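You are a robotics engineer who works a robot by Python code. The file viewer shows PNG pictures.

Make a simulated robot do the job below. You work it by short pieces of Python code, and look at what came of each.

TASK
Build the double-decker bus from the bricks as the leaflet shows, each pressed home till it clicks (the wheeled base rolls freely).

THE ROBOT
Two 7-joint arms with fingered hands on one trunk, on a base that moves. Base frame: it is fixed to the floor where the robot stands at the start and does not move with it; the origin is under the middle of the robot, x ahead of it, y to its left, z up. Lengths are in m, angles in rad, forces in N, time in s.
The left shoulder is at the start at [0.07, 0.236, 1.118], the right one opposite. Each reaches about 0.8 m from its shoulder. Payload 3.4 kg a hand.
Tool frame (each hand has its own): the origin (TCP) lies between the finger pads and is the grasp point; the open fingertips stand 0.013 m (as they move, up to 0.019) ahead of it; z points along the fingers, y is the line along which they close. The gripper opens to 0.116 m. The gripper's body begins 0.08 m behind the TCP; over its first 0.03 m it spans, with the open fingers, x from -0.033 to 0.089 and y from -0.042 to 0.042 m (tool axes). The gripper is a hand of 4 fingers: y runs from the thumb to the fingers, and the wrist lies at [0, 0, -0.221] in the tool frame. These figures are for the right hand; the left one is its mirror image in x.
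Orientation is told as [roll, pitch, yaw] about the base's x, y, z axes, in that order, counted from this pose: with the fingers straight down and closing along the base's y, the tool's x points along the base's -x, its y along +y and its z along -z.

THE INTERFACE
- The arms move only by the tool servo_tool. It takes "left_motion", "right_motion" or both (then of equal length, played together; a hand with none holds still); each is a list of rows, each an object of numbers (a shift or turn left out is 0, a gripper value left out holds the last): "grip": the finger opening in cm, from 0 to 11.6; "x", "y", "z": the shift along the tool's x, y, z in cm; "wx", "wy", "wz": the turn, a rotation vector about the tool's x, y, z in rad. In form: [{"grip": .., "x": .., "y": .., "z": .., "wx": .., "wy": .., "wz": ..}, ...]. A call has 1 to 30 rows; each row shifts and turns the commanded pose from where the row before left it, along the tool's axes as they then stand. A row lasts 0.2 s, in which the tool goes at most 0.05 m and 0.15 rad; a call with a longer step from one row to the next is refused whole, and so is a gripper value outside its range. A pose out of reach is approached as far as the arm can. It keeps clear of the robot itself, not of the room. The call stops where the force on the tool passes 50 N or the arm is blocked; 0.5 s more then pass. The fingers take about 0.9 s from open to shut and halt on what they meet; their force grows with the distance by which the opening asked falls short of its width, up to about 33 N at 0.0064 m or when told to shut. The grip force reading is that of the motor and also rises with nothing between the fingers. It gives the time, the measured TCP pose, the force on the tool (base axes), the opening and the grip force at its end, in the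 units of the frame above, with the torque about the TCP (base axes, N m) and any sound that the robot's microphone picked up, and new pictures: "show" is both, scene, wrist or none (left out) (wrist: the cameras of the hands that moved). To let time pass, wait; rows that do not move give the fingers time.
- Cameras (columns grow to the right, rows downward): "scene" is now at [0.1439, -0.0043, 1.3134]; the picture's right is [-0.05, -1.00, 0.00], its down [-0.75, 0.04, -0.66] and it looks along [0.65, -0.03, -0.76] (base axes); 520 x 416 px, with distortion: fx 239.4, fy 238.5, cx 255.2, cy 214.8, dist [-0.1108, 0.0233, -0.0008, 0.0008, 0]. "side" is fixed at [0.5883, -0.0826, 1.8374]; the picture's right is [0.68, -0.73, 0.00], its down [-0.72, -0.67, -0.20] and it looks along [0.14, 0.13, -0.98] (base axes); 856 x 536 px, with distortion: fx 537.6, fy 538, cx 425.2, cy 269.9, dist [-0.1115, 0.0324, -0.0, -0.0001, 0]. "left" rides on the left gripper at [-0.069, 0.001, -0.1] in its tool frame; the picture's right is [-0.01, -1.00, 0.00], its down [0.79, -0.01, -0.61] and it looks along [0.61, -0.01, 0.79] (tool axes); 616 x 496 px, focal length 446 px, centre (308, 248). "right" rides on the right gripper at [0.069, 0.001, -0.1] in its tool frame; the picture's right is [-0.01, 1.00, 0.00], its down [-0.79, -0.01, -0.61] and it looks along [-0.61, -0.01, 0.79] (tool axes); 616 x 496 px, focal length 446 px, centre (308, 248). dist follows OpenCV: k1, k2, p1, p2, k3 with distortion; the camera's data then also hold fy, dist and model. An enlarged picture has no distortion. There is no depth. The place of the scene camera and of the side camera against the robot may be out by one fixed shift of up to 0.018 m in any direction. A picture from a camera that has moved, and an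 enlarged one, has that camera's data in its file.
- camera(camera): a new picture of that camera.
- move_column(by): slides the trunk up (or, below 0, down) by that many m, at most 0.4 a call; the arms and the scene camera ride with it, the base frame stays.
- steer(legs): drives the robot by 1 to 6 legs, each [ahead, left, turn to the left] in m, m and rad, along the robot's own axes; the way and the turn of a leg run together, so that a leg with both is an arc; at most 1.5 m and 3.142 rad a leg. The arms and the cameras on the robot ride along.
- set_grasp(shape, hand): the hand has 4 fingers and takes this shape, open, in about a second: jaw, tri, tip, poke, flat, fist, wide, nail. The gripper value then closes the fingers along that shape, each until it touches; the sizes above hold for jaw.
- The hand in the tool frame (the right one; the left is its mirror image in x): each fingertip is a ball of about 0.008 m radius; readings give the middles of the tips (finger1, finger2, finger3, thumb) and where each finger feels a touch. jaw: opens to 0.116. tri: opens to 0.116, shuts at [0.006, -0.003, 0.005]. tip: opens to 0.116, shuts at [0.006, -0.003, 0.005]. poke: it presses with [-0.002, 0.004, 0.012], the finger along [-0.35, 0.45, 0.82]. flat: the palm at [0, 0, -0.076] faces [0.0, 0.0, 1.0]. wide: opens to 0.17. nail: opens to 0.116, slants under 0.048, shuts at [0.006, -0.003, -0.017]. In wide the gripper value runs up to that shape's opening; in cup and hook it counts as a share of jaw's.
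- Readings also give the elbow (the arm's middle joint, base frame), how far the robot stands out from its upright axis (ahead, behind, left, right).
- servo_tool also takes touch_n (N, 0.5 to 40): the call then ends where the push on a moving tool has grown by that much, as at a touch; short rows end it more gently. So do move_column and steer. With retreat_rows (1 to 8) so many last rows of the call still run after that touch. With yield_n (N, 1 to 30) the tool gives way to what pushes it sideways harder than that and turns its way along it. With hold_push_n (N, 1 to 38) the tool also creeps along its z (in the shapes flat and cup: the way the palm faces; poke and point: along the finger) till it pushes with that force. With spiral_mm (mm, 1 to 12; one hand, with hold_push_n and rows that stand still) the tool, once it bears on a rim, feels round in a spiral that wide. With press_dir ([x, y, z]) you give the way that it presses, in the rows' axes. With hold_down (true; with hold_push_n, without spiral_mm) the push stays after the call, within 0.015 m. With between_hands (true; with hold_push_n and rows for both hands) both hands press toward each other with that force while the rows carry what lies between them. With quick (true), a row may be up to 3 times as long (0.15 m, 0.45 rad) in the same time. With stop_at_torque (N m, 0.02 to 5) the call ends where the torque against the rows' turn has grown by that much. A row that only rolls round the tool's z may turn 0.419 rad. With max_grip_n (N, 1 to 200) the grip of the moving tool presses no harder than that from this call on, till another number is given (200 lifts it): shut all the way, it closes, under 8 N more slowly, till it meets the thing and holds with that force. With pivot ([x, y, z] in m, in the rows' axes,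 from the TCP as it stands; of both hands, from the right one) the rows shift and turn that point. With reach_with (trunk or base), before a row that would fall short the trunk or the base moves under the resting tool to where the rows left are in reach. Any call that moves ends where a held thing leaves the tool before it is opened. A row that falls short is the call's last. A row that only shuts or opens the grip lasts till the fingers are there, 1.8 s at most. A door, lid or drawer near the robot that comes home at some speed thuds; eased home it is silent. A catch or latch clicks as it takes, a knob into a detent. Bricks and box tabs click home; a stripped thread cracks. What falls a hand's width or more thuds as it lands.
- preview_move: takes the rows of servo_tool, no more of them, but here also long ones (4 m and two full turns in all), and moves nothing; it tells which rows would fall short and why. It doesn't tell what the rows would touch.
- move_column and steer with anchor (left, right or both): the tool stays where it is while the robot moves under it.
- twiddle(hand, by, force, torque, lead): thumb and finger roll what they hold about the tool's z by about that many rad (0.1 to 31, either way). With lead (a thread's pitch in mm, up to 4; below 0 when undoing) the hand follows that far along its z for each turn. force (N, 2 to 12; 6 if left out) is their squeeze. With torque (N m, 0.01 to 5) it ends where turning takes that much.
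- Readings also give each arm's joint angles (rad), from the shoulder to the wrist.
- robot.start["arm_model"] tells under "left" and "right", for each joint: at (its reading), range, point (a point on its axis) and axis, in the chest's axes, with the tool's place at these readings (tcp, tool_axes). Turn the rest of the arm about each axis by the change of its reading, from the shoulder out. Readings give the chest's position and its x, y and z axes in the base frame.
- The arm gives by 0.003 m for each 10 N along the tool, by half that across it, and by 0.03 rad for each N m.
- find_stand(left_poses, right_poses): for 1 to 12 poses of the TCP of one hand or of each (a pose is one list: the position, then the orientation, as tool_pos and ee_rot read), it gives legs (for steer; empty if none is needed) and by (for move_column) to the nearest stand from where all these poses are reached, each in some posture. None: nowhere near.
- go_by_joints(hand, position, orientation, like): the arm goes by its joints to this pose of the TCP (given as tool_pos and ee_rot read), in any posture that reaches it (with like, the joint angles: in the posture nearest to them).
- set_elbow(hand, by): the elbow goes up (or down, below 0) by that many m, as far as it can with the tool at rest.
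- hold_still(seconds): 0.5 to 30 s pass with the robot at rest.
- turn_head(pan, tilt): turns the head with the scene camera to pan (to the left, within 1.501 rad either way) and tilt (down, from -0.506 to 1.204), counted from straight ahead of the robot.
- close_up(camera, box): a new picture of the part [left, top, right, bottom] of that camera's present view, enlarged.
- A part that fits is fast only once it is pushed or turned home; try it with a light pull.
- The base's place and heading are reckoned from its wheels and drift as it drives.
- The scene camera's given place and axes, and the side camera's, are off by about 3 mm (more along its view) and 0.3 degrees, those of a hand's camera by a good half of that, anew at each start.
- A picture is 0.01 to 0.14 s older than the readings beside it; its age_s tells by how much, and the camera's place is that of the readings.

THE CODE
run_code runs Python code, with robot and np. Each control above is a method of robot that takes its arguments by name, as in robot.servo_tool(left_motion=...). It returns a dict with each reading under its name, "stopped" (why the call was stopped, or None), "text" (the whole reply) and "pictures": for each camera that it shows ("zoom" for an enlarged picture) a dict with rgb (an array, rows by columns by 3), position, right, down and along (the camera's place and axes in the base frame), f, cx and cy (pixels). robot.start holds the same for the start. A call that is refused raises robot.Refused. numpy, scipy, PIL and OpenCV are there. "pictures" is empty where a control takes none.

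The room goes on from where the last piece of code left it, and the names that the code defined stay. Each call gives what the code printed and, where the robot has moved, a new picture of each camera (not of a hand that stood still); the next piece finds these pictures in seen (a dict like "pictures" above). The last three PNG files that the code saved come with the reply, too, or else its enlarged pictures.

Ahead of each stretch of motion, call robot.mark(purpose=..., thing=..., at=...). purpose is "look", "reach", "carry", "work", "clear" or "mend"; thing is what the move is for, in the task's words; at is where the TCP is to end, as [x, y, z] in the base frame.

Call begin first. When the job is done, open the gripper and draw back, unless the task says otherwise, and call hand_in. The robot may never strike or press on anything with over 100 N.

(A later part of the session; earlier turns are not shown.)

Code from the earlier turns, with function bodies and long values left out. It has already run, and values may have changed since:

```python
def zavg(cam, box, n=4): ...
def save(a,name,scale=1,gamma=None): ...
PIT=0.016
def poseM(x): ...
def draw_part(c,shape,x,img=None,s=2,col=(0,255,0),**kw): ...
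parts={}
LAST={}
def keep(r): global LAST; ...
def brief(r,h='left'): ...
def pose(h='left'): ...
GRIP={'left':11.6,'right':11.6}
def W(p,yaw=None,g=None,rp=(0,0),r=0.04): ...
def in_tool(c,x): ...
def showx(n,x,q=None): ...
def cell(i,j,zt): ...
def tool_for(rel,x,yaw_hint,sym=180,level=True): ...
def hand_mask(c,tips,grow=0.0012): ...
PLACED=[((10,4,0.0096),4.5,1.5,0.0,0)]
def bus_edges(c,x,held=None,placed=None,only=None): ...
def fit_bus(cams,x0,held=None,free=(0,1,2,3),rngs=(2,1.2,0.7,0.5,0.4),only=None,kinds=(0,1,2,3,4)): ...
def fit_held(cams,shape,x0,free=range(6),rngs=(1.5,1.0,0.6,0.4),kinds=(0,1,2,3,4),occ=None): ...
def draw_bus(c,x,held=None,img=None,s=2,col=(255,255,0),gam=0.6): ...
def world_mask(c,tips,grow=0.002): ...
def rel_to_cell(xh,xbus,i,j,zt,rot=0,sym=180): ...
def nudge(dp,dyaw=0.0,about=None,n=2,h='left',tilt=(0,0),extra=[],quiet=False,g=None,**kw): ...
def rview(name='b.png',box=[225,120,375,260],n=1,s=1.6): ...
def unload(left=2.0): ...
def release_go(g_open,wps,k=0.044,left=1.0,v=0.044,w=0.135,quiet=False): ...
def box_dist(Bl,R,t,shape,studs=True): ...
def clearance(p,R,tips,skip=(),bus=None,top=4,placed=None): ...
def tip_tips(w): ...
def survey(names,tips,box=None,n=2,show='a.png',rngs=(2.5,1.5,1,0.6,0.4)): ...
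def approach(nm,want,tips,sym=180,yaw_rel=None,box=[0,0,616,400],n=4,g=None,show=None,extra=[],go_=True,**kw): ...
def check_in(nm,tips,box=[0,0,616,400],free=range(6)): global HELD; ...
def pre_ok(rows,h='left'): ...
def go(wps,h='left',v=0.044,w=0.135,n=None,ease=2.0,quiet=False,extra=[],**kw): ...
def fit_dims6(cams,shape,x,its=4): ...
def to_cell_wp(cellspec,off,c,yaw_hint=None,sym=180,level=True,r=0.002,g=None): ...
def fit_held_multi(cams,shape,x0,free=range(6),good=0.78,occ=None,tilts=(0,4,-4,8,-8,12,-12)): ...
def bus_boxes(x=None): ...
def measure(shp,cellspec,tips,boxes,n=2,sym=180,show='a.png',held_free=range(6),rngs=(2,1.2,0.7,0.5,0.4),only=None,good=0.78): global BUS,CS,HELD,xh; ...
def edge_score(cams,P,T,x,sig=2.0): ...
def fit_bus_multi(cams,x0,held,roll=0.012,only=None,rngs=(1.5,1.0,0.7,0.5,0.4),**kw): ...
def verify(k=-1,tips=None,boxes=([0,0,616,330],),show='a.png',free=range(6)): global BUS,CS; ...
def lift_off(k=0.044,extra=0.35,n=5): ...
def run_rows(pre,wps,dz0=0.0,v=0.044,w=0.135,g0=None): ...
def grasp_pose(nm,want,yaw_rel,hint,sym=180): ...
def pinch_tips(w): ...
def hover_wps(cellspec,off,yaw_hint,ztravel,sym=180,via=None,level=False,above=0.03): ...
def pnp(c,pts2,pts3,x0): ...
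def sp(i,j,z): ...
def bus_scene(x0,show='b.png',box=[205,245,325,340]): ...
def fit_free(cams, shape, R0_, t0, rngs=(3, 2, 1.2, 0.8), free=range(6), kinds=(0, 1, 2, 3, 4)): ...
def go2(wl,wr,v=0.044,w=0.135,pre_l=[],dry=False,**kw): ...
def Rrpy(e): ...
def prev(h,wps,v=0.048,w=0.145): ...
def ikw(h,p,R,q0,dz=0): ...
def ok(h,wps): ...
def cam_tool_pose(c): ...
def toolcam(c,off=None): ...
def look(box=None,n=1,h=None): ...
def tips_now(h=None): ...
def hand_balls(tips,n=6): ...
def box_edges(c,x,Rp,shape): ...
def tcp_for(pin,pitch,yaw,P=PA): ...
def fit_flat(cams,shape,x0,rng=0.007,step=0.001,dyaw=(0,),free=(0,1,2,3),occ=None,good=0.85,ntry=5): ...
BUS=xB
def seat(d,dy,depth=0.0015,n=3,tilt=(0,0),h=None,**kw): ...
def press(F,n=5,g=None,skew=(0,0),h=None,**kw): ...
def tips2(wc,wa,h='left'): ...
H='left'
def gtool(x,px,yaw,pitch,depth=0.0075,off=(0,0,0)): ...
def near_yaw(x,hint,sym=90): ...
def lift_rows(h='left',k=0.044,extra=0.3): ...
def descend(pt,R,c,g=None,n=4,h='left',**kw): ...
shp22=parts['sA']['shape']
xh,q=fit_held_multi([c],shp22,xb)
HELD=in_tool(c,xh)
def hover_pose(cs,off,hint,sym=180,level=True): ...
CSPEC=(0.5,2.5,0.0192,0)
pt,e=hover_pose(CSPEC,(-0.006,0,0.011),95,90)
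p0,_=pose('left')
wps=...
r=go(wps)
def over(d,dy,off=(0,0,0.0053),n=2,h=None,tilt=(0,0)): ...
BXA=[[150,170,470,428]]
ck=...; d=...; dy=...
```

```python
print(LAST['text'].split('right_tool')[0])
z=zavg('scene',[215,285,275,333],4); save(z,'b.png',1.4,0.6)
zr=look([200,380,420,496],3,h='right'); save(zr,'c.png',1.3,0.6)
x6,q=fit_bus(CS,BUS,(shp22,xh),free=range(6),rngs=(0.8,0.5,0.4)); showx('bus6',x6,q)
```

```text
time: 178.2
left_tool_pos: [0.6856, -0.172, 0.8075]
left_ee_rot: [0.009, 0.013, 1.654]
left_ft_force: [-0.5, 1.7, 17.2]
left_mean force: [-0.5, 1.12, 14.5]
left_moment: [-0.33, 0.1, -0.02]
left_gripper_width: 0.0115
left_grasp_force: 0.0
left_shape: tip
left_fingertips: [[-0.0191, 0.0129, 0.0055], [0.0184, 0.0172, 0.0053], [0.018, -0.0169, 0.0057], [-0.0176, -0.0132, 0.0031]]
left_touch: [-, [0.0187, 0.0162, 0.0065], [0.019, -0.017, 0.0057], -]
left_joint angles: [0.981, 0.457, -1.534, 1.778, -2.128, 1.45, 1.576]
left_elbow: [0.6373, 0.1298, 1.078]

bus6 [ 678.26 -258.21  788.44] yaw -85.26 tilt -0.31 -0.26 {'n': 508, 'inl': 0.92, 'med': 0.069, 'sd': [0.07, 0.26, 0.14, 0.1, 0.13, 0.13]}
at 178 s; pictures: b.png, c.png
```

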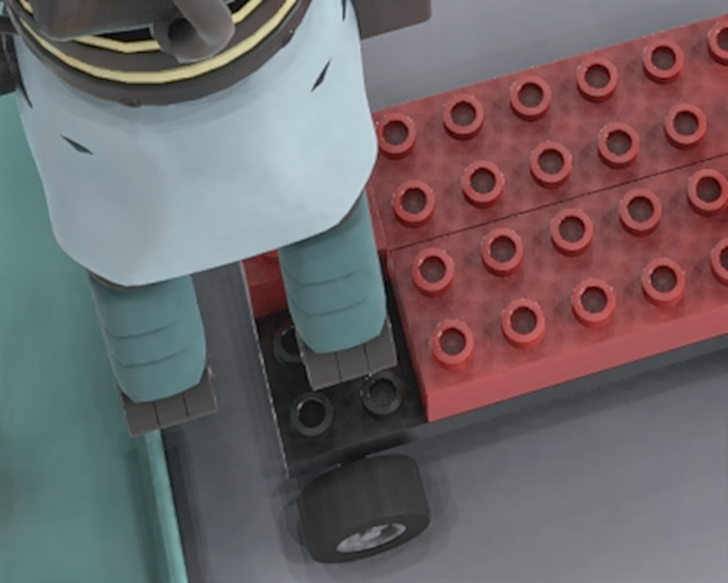

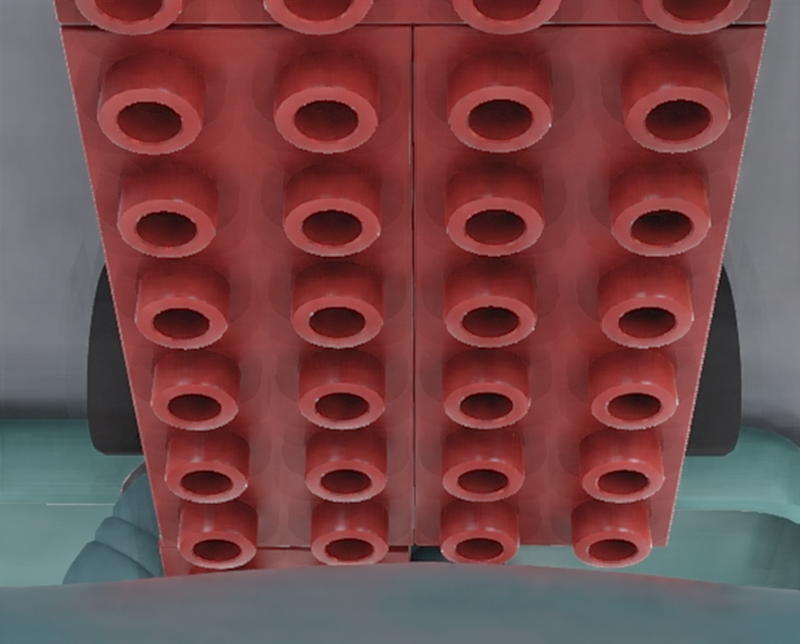

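```python
ck=press(27,5)
d,dy=measure(shp22,CSPEC,tips_now(),BXA,sym=90); print(ck)
```

```text
t 179.6 p [ 0.6858 -0.173   0.8068] rpy [ 0.46  1.15 94.65] F [-1.9, 3.6, 27.2] M [-0.55, 0.11, -0.08] w 0.0116 g 0.1 | None ['left_mean force: [-1.52, 2.57, 23.9]', 'left_touch: [-, [0.0196, 0.0152, 0.0071], [0.019, -0.0164, 0.0058], -]', "left joints allow a turn about the tool's z of: [4.712, -1.92]"]
held [ 689.69 -192.43  808.51] yaw -175.52 tilt -0.29 1.35 {'n': 213, 'inl': 0.99, 'med': 0.038, 'sd': [0.04, 0.21, 0.22, 0.29, 0.26, 0.4]}
bus  [ 678.37 -257.46  789.25] yaw -85.46 tilt 0.00 0.00 {'n': 504, 'inl': 0.91, 'med': 0.08, 'sd': [0.05, 0.16, 0.12, 0.08]}
off along/across/up [0.07 0.44 0.07] yaw -0.06 in hand [18.85 -0.8  -0.53]
False
at 180 s; pictures: scene, side, a.png
```

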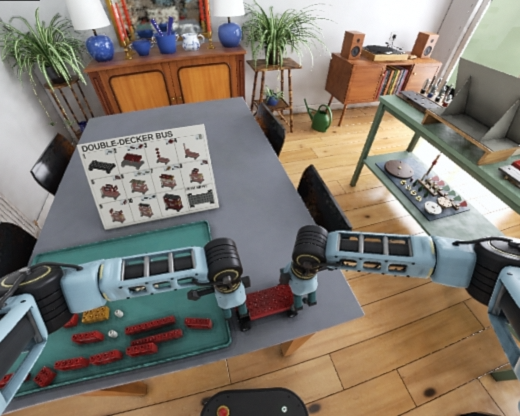

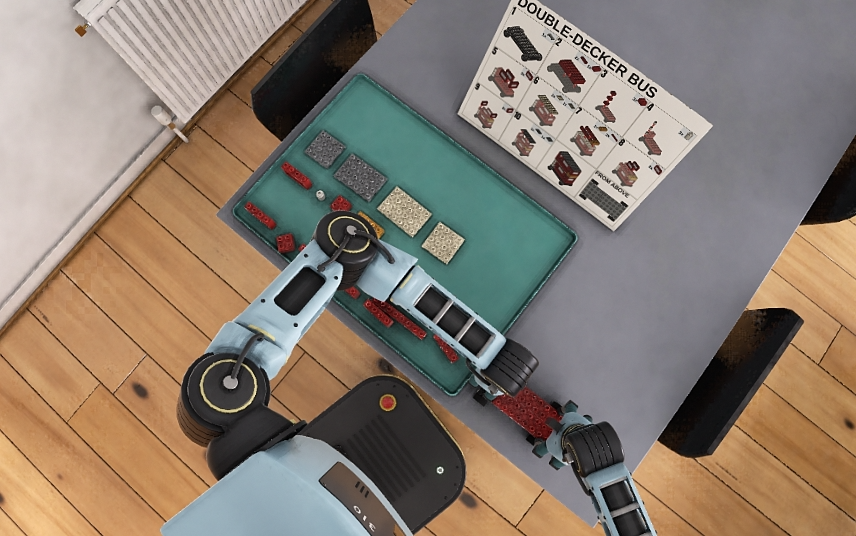

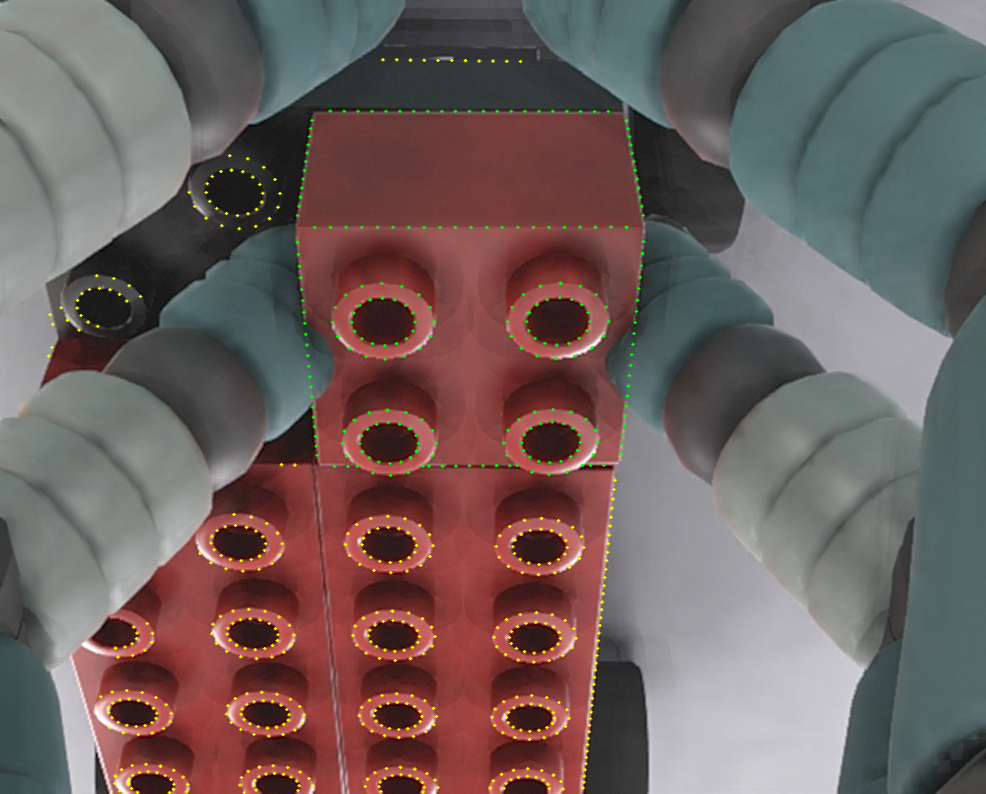

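```python
def unload_rows(h='left',k=0.044,left=0.5):
    p,R=pose(h); F=LAST[h+'_ft_force'][2]; dz=max(0,(F-left)*k); u=R.T@[0,0,1.]
    if dz<0.06: return []
    fr=[1.0] if dz<0.4 else [0.6,0.4,0.0]
    return [dict(zip('xyz',map(float,u*dz*f))) for f in fr]
p0,R0_=pose('left')
robot.mark(purpose='work',thing='press the first red 2x2 brick home from above',at=list(map(float,p0+[0,0,0.02])))
rows=unload_rows()+[dict(grip=3.8),dict(z=-0.6,grip=3.8),dict(z=-1.0,grip=3.6),dict(z=-0.55,grip=2.6),dict(grip=0.6)]
r=keep(robot.servo_tool(left_motion=rows)); GRIP['left']=0.6; brief(r); print(tips_now())
def tips_on_bus(c,h=None):
    pc,Rc=cam_tool_pose(c); tl=np.array(tips_now(h)); Rb,tb=poseM(BUS); L=(pc+tl@Rc.T-tb)@Rb
    return np.c_[L[:,:2]/PIT+[4.5,1.5],L[:,2]*1000].round(2)
PLACED.append((shp22,0.5,2.5,0.0192,0))
c=look([150,170,470,428],2); c['mask']=hand_mask(c,tips_now()); BUS,q=fit_bus_multi([c],BUS,None,roll=0.004); showx('bus',BUS,q); print(tips_on_bus(c))
```

```text
t 183.2 p [ 0.6858 -0.1723  0.8298] rpy [ 0.46 -0.11 94.71] F [-0.3, 0.0, 0.4] M [-0.02, 0.01, -0.01] w 0.0052 g 0.0 | None ["left joints allow a turn about the tool's z of: [4.712, -1.92]"]
[[-0.0187, 0.0113, 0.0047], [0.0183, 0.0112, 0.0048], [0.0192, -0.0108, 0.0056], [-0.0183, -0.0113, 0.0046]]
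bus [ 677.78 -256.2   788.29] yaw -85.48 tilt 0.00 0.00 {'n': 780, 'inl': 0.84, 'med': 0.087, 'sd': [0.03, 0.12, 0.09, 0.05]}
[[-1.82  1.77 36.94]
 [ 0.49  1.78 36.71]
 [ 0.54  3.15 35.68]
 [-1.8   3.18 36.81]]
at 183 s; pictures: scene, left, side, 549_zoom.png, 550_zoom.png
```

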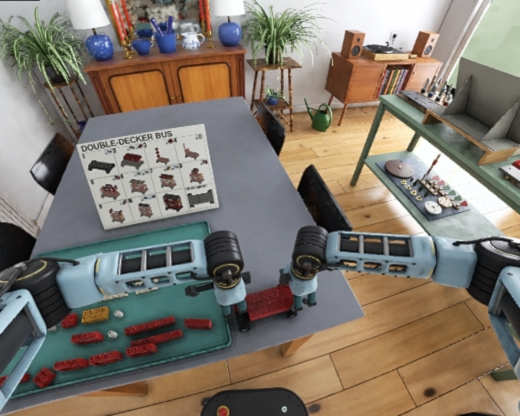

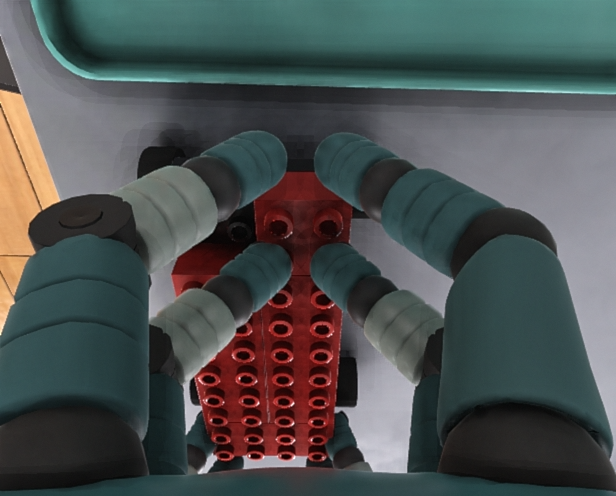

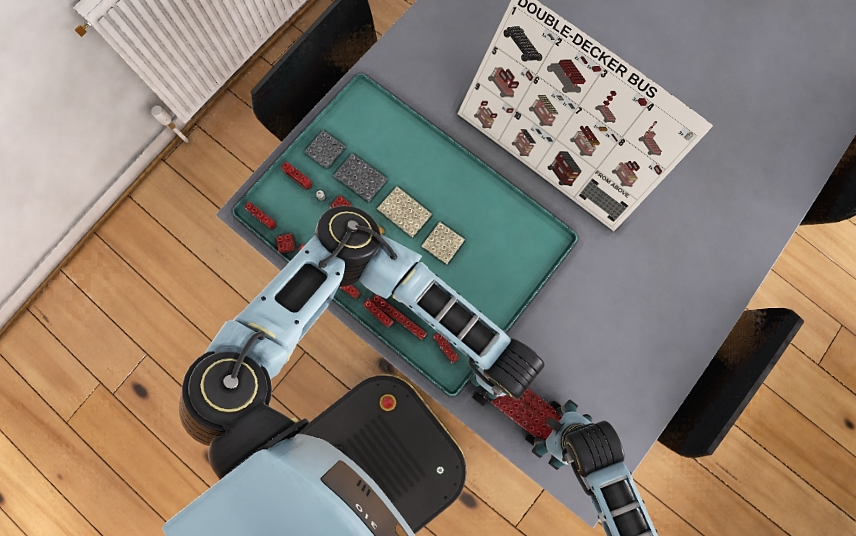

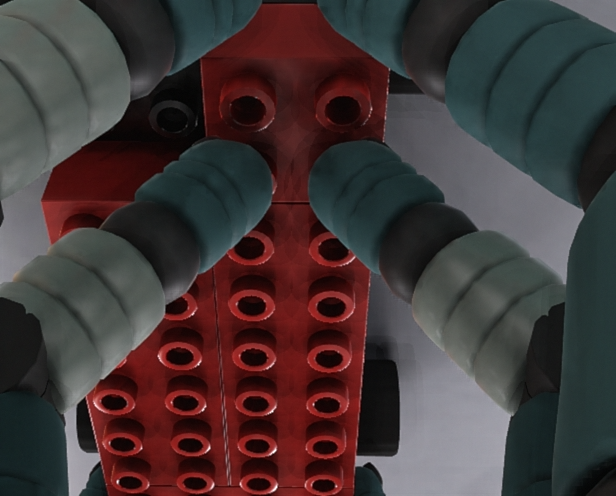

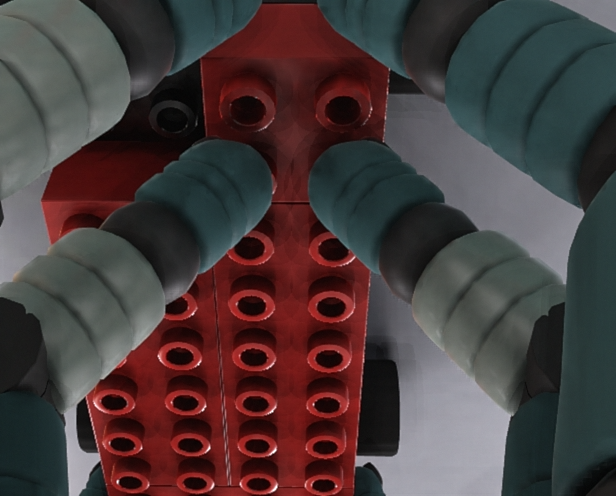

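```python
r=nudge([0,0,-0.005],n=2,g=0.2)
ck=press(18,5); print(ck,tips_now())
```

```text
t 184.2 p [ 0.685  -0.1713  0.8254] rpy [6.900e-01 6.000e-02 9.448e+01] F [-2.4, 1.7, 4.1] M [-0.04, 0.08, -0.13] w 0.001 g 7.1 | None ['left_touch: [-, [0.02, 0.0072, 0.0095], -, -]', "left joints allow a turn about the tool's z of: [4.712, -1.92]", 'heard: click']
t 185.9 p [ 0.6855 -0.1738  0.823 ] rpy [ 0.8   0.4  94.48] F [-4.6, 2.5, 17.6] M [-0.32, 0.13, -0.09] w 0.0 g 9.9 | None ['left_mean force: [-4.18, 2.12, 13.5]', 'left_touch: [-, [0.0175, 0.0065, 0.0091], -, -]', "left joints allow a turn about the tool's z of: [4.712, -1.92]"]
False [[-0.0192, 0.0045, 0.0043], [0.0194, 0.0085, 0.0031], [0.0192, -0.0027, 0.0036], [-0.0181, -0.0057, 0.0049]]
at 186 s; pictures: scene, left, side
```

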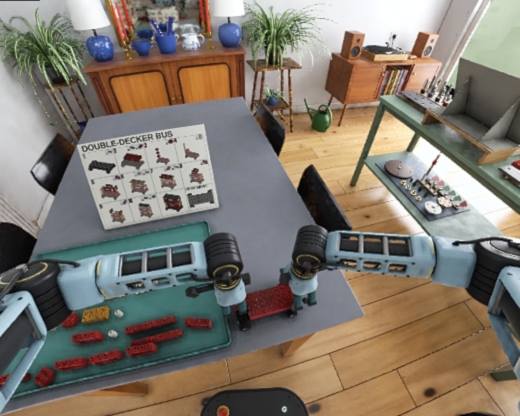

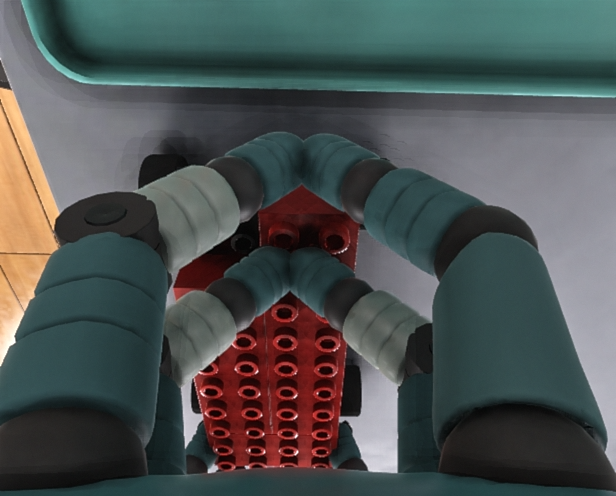

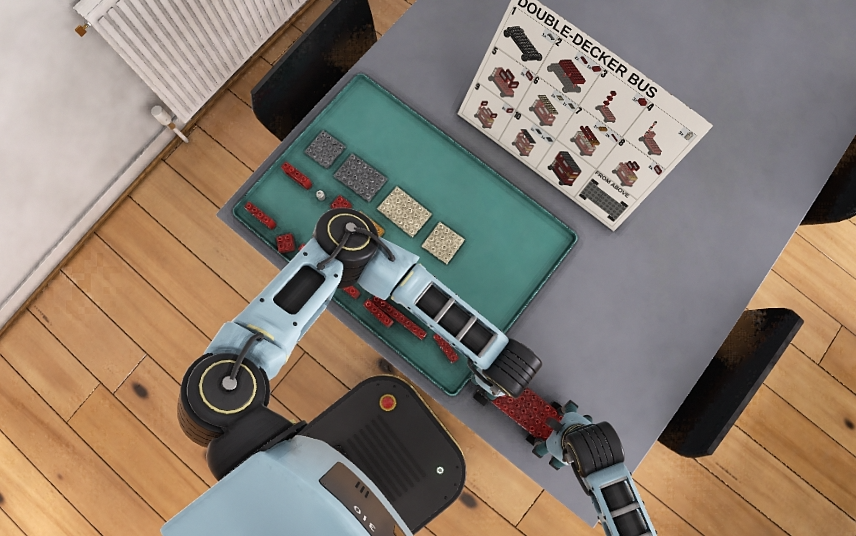

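```python
x=parts['sC']['x']; yw=near_yaw(x,94)
for pit in (22,25,28,31):
    pg,Rg=gtool(x,-0.019,yw,pit,0.007); print(pit,clearance(pg,Rg,tips2(0.028,0.028),skip=('sC',),top=3),clearance(pg,Rg,tips2(0.018,0.008),skip=('sC',),top=2),(pg+Rg@[-0.089,0,-0.08]).round(3))
pit=27; pg,Rg=gtool(x,-0.019,yw,pit,0.007)
pre,dz0=lift_rows(); p0,_=pose('left')
wps=[W(p0+[0,0.01,0.03],95,2.0,r=0.02),W([0.73,0.07,0.875],95,4.0,rp=(0,15),r=0.15),W(pg+[0,-0.005,0.065],yw,4.2,rp=(0,pit),r=0.03),W(pg+[0,0,0.032],yw,4.2,rp=(0,pit))]
print(prev('left',wps))
robot.mark(purpose='reach',thing='second red 2x2 brick',at=list(map(float,pg)))
r=run_rows(pre,wps,dz0); brief(r,'right')
c=look([130,0,490,290],2); c['mask']=hand_mask(c,tips_now())
xb,q=fit_flat([c],shp22,x,rng=0.005); showx('sC',xb,q); save(draw_part(c,shp22,xb,s=1.3),'a.png')
```

```text
22 [(6.8, 'y24', 2), (8.2, 'g46', 3), (10.6, 'wC', 1)] [(0.7, 'y24', 1), (14.7, 'g46', 3)] [0.719 0.375 0.826]
25 [(8.0, 'y24', 2), (8.1, 'g46', 3), (11.6, 'wC', 1)] [(2.3, 'y24', 1), (14.6, 'g46', 3)] [0.718 0.378 0.821]
28 [(8.0, 'g46', 3), (9.4, 'y24', 2), (12.8, 'wC', 1)] [(4.0, 'y24', 1), (14.5, 'g46', 3)] [0.718 0.38  0.815]
31 [(7.9, 'g46', 3), (10.9, 'y24', 2), (13.9, 'wC', 1)] [(5.8, 'y24', 1), (14.3, 'g46', 3)] [0.718 0.382 0.81 ]
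(13, 'every row is in reach')
t 191.2 p [0.7266 0.266  0.8241] rpy [-0.52 26.3  94.08] F [0.3, 0.3, -0.3] M [0.0, 0.03, 0.04] w 0.0417 g 0.1 | None ["left joints allow a turn about the tool's z of: [2.618, -3.142]"]
   err mm [-0.28  2.19  5.82] rows 20
t 191.2 p [ 0.6836 -0.3385  0.8086] rpy [-0.11 -0.4  94.42] F [-0.7, 0.3, 5.5] M [0.09, 0.0, -0.05] w 0.0405 g 0.1 | None ["left joints allow a turn about the tool's z of: [2.618, -3.142]"]
sC [727.36 276.81 782.58] yaw -85.51 tilt 0.00 0.00 {'n': 289, 'inl': 0.97, 'med': 0.046, 'sd': [0.04, 0.24, 0.25, 0.19]}
at 191 s; pictures: scene, left, side, a.png
```

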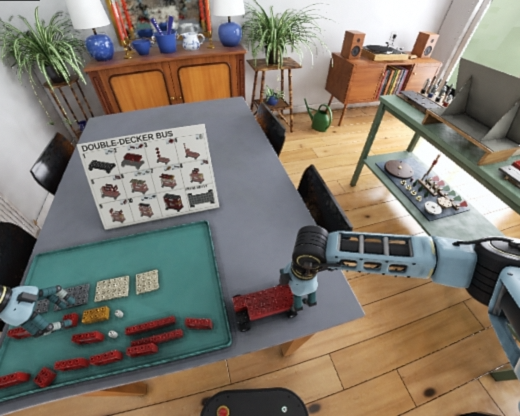

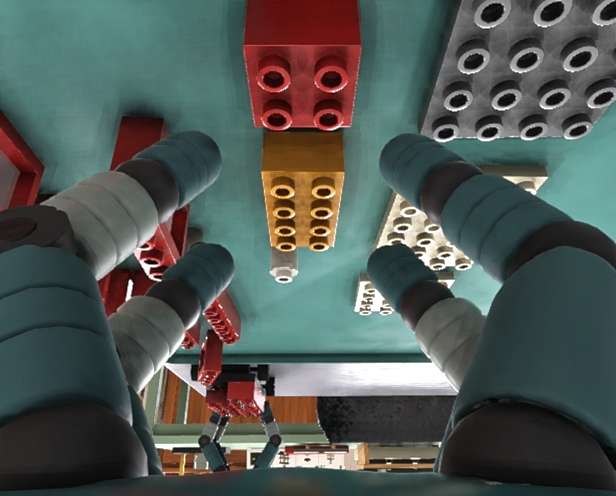

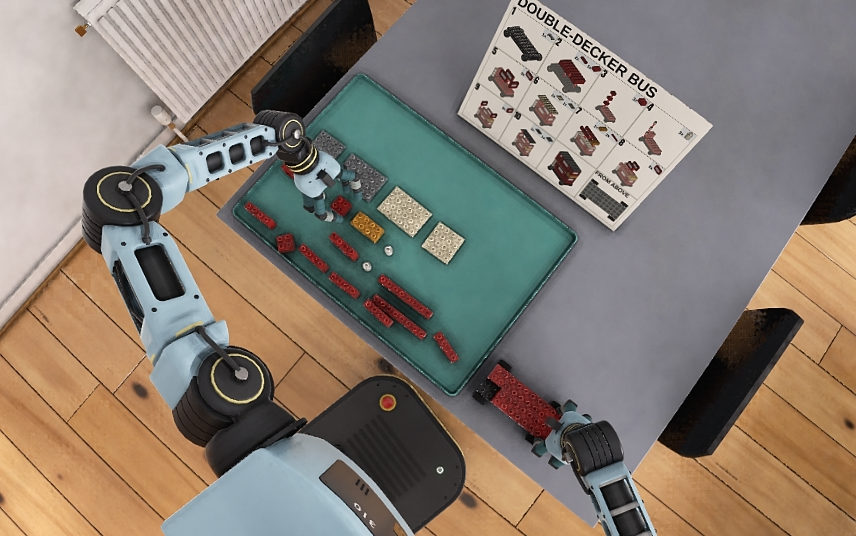

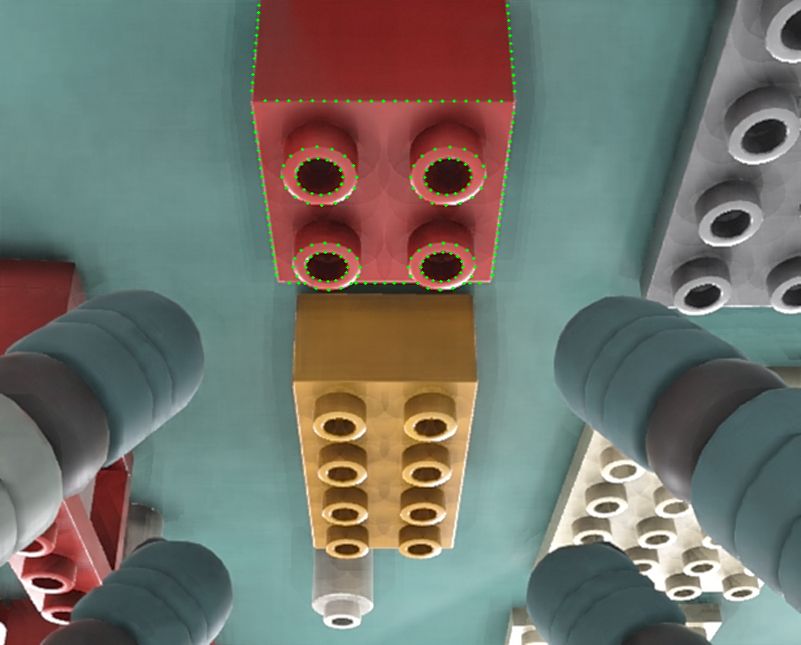

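```python
pg,Rg=gtool(xb,-0.019,near_yaw(xb,94),pit,0.007)
r=descend(pg,Rg,c,n=5)
BOXC=[180,40,430,241]
c=look(BOXC,2); c['mask']=hand_mask(c,tips_now()); xb,q=fit_flat([c],shp22,xb,rng=0.003); showx('sC',xb,q)
pg,Rg=gtool(xb,-0.019,near_yaw(xb,94),pit,0.007); pc,Rc=cam_tool_pose(c); dp=pg-pc; print('left to go',(dp*1000).round(2))
assert np.abs(dp).max()<0.004
v=Rc.T@dp*100
r=keep(robot.servo_tool(left_motion=([dict(x=float(v[0]),y=float(v[1]),z=float(v[2]))] if np.abs(dp).max()>0.0008 else [])+[dict(grip=1.8)],max_grip_n=20)); GRIP['left']=1.8; brief(r); print(tips_now())
c=look(BOXC,2); c['mask']=hand_mask(c,tips_now())
xh,q=fit_held_multi([c],shp22,xb); showx('held',xh,q); HELD=in_tool(c,xh); print(HELD[0]*1000)
save(draw_part(c,shp22,xh,s=1.0),'a.png')
```

```text
move [  1.1  -4.3 -36.5] [-0.79  0.47  0.14]
t 192.6 p [0.7283 0.2619 0.7879] rpy [ 0.34 27.16 95.  ] F [-0.1, 0.0, -0.1] M [0.0, -0.01, -0.02] w 0.0417 g 0.0 | None ["left joints allow a turn about the tool's z of: [2.618, -3.316]"]
sC [726.88 276.22 780.22] yaw -85.43 tilt 0.00 0.00 {'n': 307, 'inl': 0.94, 'med': 0.045, 'sd': [0.04, 0.19, 0.13, 0.2]}
left to go [ 0.83 -0.13 -1.03]
t 193.8 p [0.7283 0.262  0.7888] rpy [ 0.29 27.1  95.05] F [0.4, -0.3, 2.4] M [0.05, 0.0, -0.03] w 0.0214 g 19.4 | None ["left joints allow a turn about the tool's z of: [2.618, -3.316]"]
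[[-0.0193, 0.0189, 0.0047], [0.02, 0.0148, 0.0036], [0.0187, -0.0147, 0.0041], [-0.0176, -0.0183, 0.0057]]
held [726.53 274.75 781.02] yaw -85.43 tilt -0.29 0.05 {'n': 226, 'inl': 0.95, 'med': 0.04, 'sd': [0.05, 0.21, 0.15, 0.3, 0.24, 0.31]}
[-1.55497606e+01 -3.61622603e-01 -6.05465991e-03]
at 194 s; pictures: scene, left, side, a.png
```

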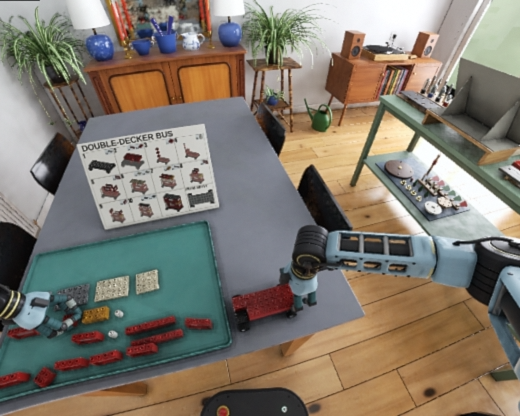

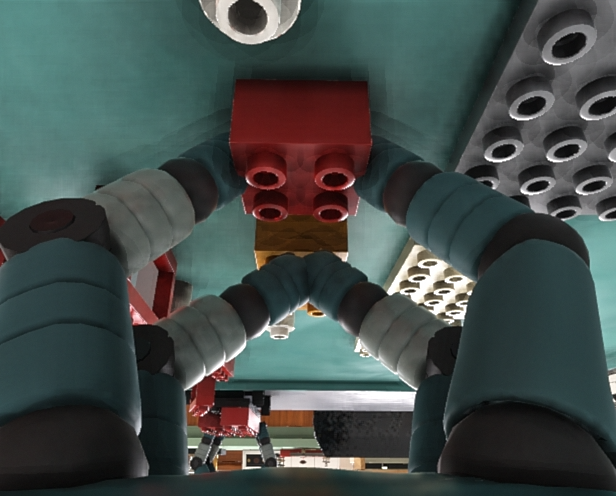

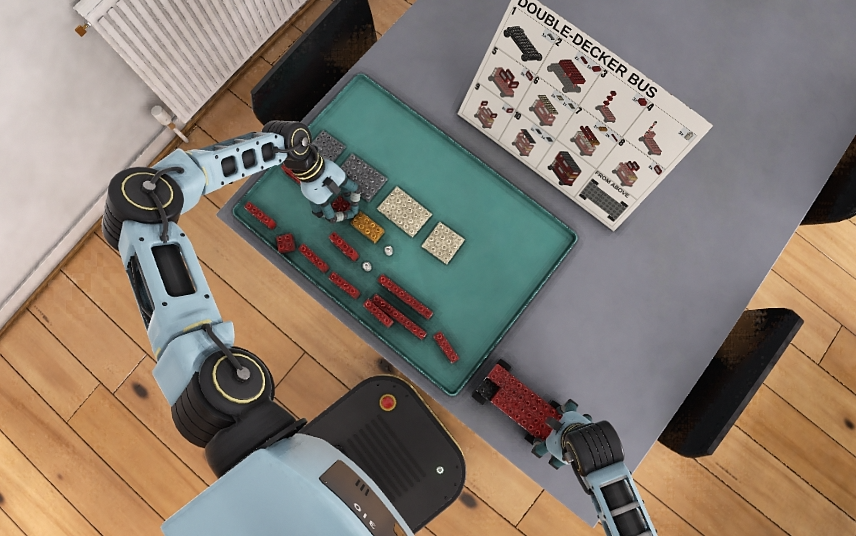

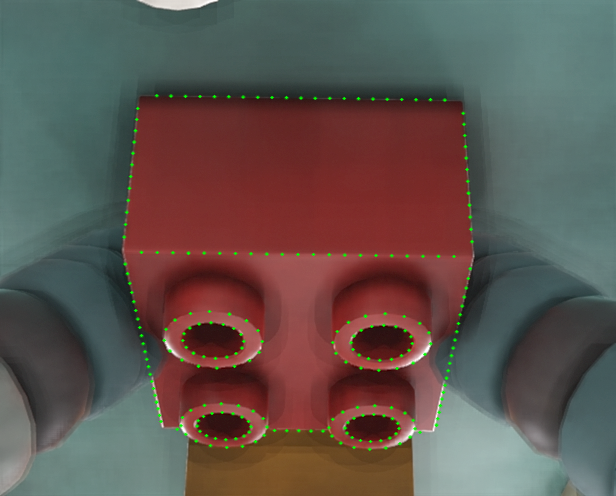

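```python
CSPEC=(0.5,2.5,0.0384,0); parts.pop('sC')
pt,e=hover_pose(CSPEC,(-0.001,0,0.012),95,90); print(pt,e)
p0,_=pose('left')
wps=[W(p0+[0,0,0.075],rp=(0,pit),r=0.03),W([0.725,0.06,0.875],95,rp=(0,pit),r=0.15),W(pt+[0,0.006,0.025],e[2],rp=e[:2],r=0.02),W(pt,e[2],rp=e[:2])]
robot.mark(purpose='carry',thing='second red 2x2 brick onto the first',at=list(map(float,pt)))
r=go(wps); brief(r,'right'); print(tips_now())
BXC=[[140,0,470,265]]
d,dy=measure(shp22,CSPEC,tips_now(),BXC,sym=90)
```

```text
[ 0.68941223 -0.20401337  0.8456865 ] [ 0.2409484  26.74951688 94.80454048]
t 198.4 p [ 0.6879 -0.2051  0.8442] rpy [6.000e-02 2.681e+01 9.437e+01] F [0.7, -0.2, 0.4] M [-0.01, 0.0, 0.0] w 0.0173 g 0.5 | None ['left_touch: [[-0.0188, 0.0166, 0.0048], -, -, [-0.0183, -0.0164, 0.0051]]', "left joints allow a turn about the tool's z of: [5.411, -2.269]"]
   err mm [-1.51 -1.09 -1.49] rows 15
t 198.4 p [ 0.6837 -0.3387  0.8084] rpy [-0.17 -0.46 94.6 ] F [-0.2, 0.3, 6.0] M [0.12, 0.02, 0.0] w 0.0405 g 0.0 | None ['left_touch: [[-0.0188, 0.0166, 0.0048], -, -, [-0.0183, -0.0164, 0.0051]]', "left joints allow a turn about the tool's z of: [5.411, -2.269]"]
[[-0.0188, 0.0192, 0.0065], [0.0185, 0.0138, 0.0038], [0.0187, -0.0147, 0.0041], [-0.0176, -0.0183, 0.0057]]
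held [ 685.12 -191.26  835.45] yaw -86.03 tilt -0.17 -0.41 {'n': 227, 'inl': 0.98, 'med': 0.043, 'sd': [0.05, 0.2, 0.15, 0.32, 0.24, 0.34]}
bus  [ 676.85 -254.69  789.09] yaw -85.90 tilt 0.00 0.00 {'n': 529, 'inl': 0.8, 'med': 0.088, 'sd': [0.04, 0.09, 0.07, 0.04]}
off along/across/up [ 1.32 -3.22  7.96] yaw -0.12 in hand [-16.08   0.18   1.2 ]
at 198 s; pictures: scene, left, side, a.png
```

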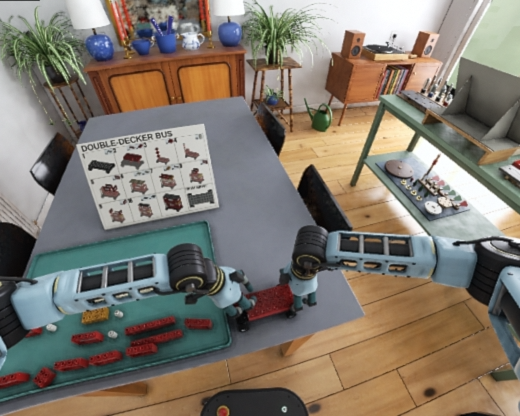

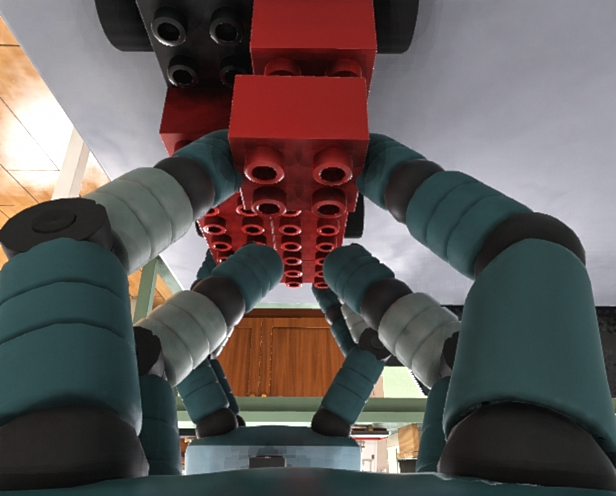

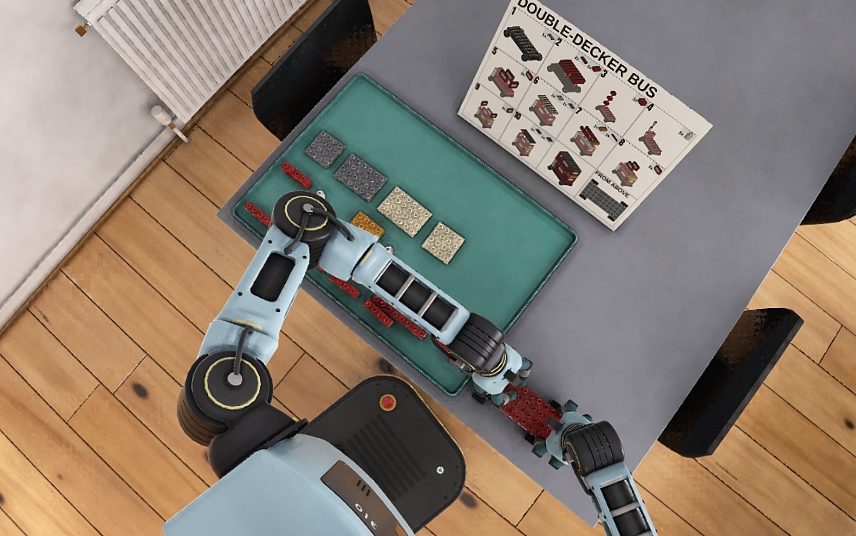

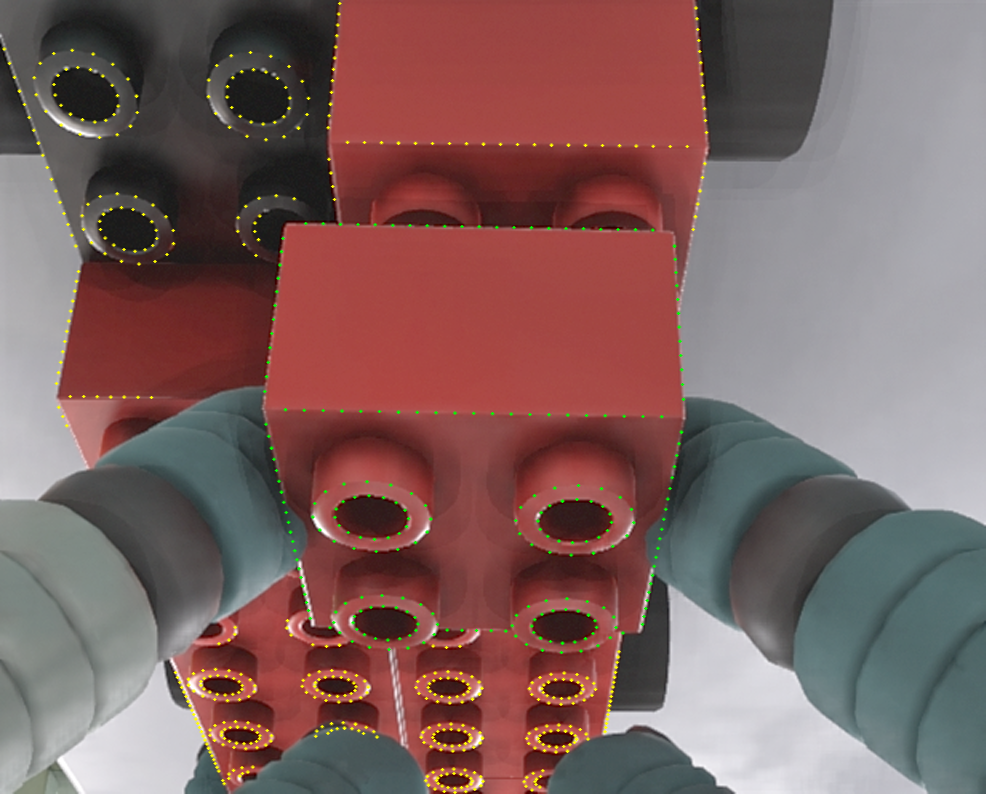

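```python
def clicked(): return 'click' in LAST['text']
def place(shp,cs,boxes,sym,F,thing,bias=(0,0),n=6,tol=0.0013,hz=0.0055,show='a.png',**mk):
    global d,dy
    for k in range(3):
        if np.abs(d[:2]).max()<tol and abs(dy)<1 and d[2]<0.0085: break
        over(d,dy,(bias[0],bias[1],hz)); d,dy=measure(shp,cs,tips_now(),boxes,sym=sym,show=show,**mk)
    else: print('not aligned'); return False
    robot.mark(purpose='work',thing='press the %s home'%thing,at=list(map(float,pose(H)[0]-[0,0,d[2]])))
    seat(d,dy,depth=0.002); ck=clicked()
    d,dy=measure(shp,cs,tips_now(),boxes,sym=sym,show=show,**mk)
    if ck: return True
    if np.abs(d[:2]).max()>0.0008 or d[2]>0.0041: print('not engaged?'); return False
    ck=press(F,n); d,dy=measure(shp,cs,tips_now(),boxes,sym=sym,show=show,**mk); print('click',ck,tips_now()); return ck
ck=place(shp22,CSPEC,BXC,90,18,'second red 2x2 brick')
```

```text
t 199.4 p [ 0.6892 -0.2035  0.8409] rpy [6.000e-02 2.681e+01 9.437e+01] F [0.4, 0.2, 0.2] M [0.0, 0.01, 0.0] w 0.0173 g 1.1 | None ['left_touch: [[-0.0193, 0.0156, 0.0054], -, -, [-0.0181, -0.0163, 0.0054]]', "left joints allow a turn about the tool's z of: [5.411, -2.269]"]
held [ 687.57 -189.34  832.65] yaw -85.97 tilt -0.15 -0.39 {'n': 226, 'inl': 0.97, 'med': 0.042, 'sd': [0.04, 0.18, 0.14, 0.31, 0.25, 0.33]}
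bus  [ 676.26 -254.46  788.5 ] yaw -85.84 tilt 0.00 0.00 {'n': 536, 'inl': 0.85, 'med': 0.078, 'sd': [0.04, 0.08, 0.07, 0.04]}
off along/across/up [-0.13  0.    5.75] yaw -0.13 in hand [-16.06   0.19   1.25]
t 200.6 p [ 0.6889 -0.2025  0.8381] rpy [ 0.23 26.76 94.82] F [-0.8, -0.8, 0.7] M [0.02, 0.02, 0.0] w 0.0173 g 1.1 | None ['left_touch: [[-0.0189, 0.0164, 0.0066], -, -, [-0.018, -0.0157, 0.0053]]', "left joints allow a turn about the tool's z of: [5.411, -2.269]"]
held [ 688.71 -189.63  831.33] yaw -85.71 tilt -0.88 -0.00 {'n': 228, 'inl': 0.96, 'med': 0.041, 'sd': [0.04, 0.19, 0.14, 0.29, 0.25, 0.32]}
bus  [ 677.32 -254.5   789.67] yaw -85.91 tilt 0.00 0.00 {'n': 533, 'inl': 0.83, 'med': 0.071, 'sd': [0.04, 0.08, 0.06, 0.04]}
off along/across/up [ 0.11 -0.01  3.26] yaw 0.19 in hand [-15.9    0.31   1.05]
t 202.4 p [ 0.6905 -0.2037  0.8251] rpy [ 0.23 26.64 94.82] F [0.7, 0.0, 3.9] M [0.08, 0.02, -0.04] w 0.018 g 1.9 | None ['left_mean force: [0.28, -0.28, 4.84]', 'left_touch: [[-0.0176, 0.0161, 0.0054], -, -, [-0.0178, -0.0148, 0.0042]]', "left joints allow a turn about the tool's z of: [5.411, -2.269]"]
held [ 687.88 -188.79  814.09] yaw -86.20 tilt -5.54 0.26 {'n': 122, 'inl': 0.56, 'med': 0.074, 'sd': [0.21, 1.28, 0.89, 1.1, 1.1, 1.08]}
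bus  [ 677.16 -254.66  789.26] yaw -85.50 tilt 0.00 0.00 {'n': 380, 'inl': 0.76, 'med': 0.083, 'sd': [0.09, 0.13, 0.1, 0.1]}
off along/across/up [ -0.83  -0.14 -13.57] yaw -0.7 in hand [-18.04   0.56   2.46]
click False [[-0.019, 0.0192, 0.0049], [0.0188, 0.0087, 0.0034], [0.019, -0.01, 0.0029], [-0.0176, -0.0183, 0.0057]]
at 202 s; pictures: scene, left, side, a.png
```

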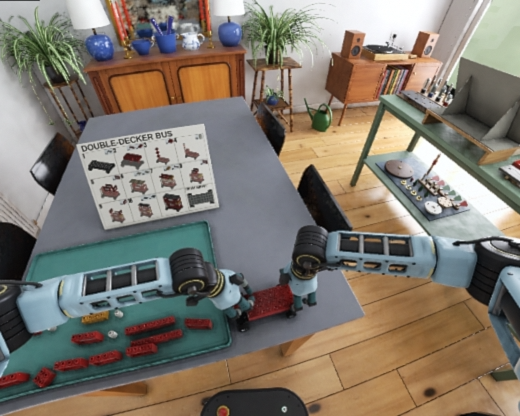

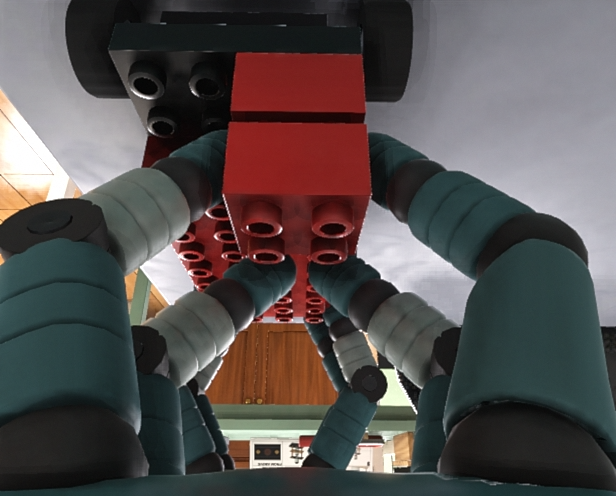

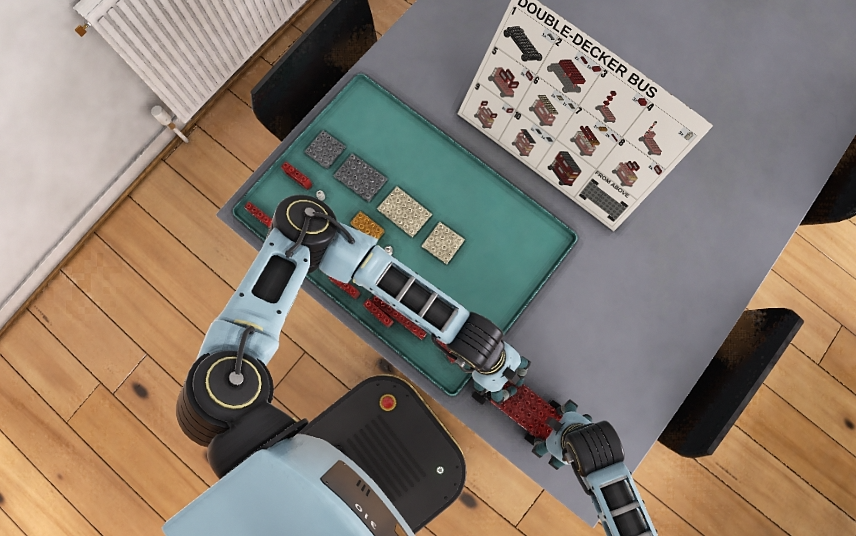

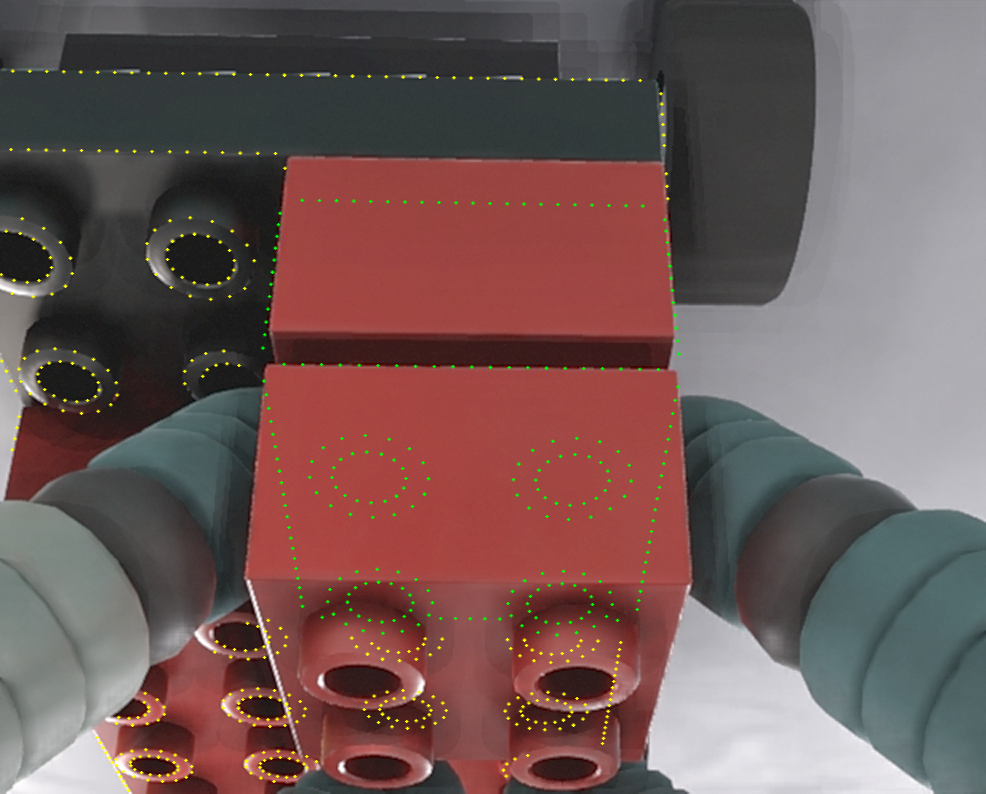

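```python
c=CS[0]
x0=cell(0.5,2.5,0.0384+0.0033); xh,q=fit_held_multi([c],shp22,x0); showx('brick',xh,q); print(rel_to_cell(xh,BUS,*CSPEC,sym=90))
pc,Rc=cam_tool_pose(c); pg,Rg=gtool(xh,-0.019,94.8,26.7,0.0065); dp=pg-pc; print(dp*1000)
robot.mark(purpose='mend',thing='grip the second red 2x2 brick anew to press it home',at=list(map(float,pg)))
v=Rc.T@dp*100
rows=unload_rows()+[dict(grip=3.8)]+[dict(x=float(v[0]/2),y=float(v[1]/2),z=float(v[2]/2))]*2
r=keep(robot.servo_tool(left_motion=rows)); GRIP['left']=3.8; brief(r)
c=look(BXC[0],2); c['mask']=hand_mask(c,tips_now()); xh,q=fit_held_multi([c],shp22,xh); showx('brick',xh,q)
pc,Rc=cam_tool_pose(c); pg,Rg=gtool(xh,-0.019,94.8,26.7,0.0065); dp=pg-pc; print(dp*1000)
```

```text
brick [ 688.2  -191.04  829.85] yaw -86.11 tilt 1.54 0.66 {'n': 182, 'inl': 0.94, 'med': 0.031, 'sd': [0.05, 0.22, 0.15, 0.34, 0.32, 0.28]}
(array([1.43952562e-03, 1.32766803e-06, 2.18656185e-03]), np.float64(-0.6058109393115956))
[-0.2644192  -2.00591712 11.96829251]
t 204.3 p [ 0.6882 -0.2052  0.8376] rpy [ 0.23 26.7  94.77] F [0.6, 0.3, 0.8] M [0.02, 0.0, -0.01] w 0.0378 g 0.1 | None ["left joints allow a turn about the tool's z of: [5.411, -2.269]"]
brick [ 689.52 -190.54  829.45] yaw -85.66 tilt 1.22 0.57 {'n': 306, 'inl': 0.96, 'med': 0.036, 'sd': [0.04, 0.16, 0.12, 0.25, 0.2, 0.25]}
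[ 0.20839575 -0.2818712  -0.09387461]
at 204 s; pictures: scene, left, side, 584_zoom.png, 585_zoom.png
```

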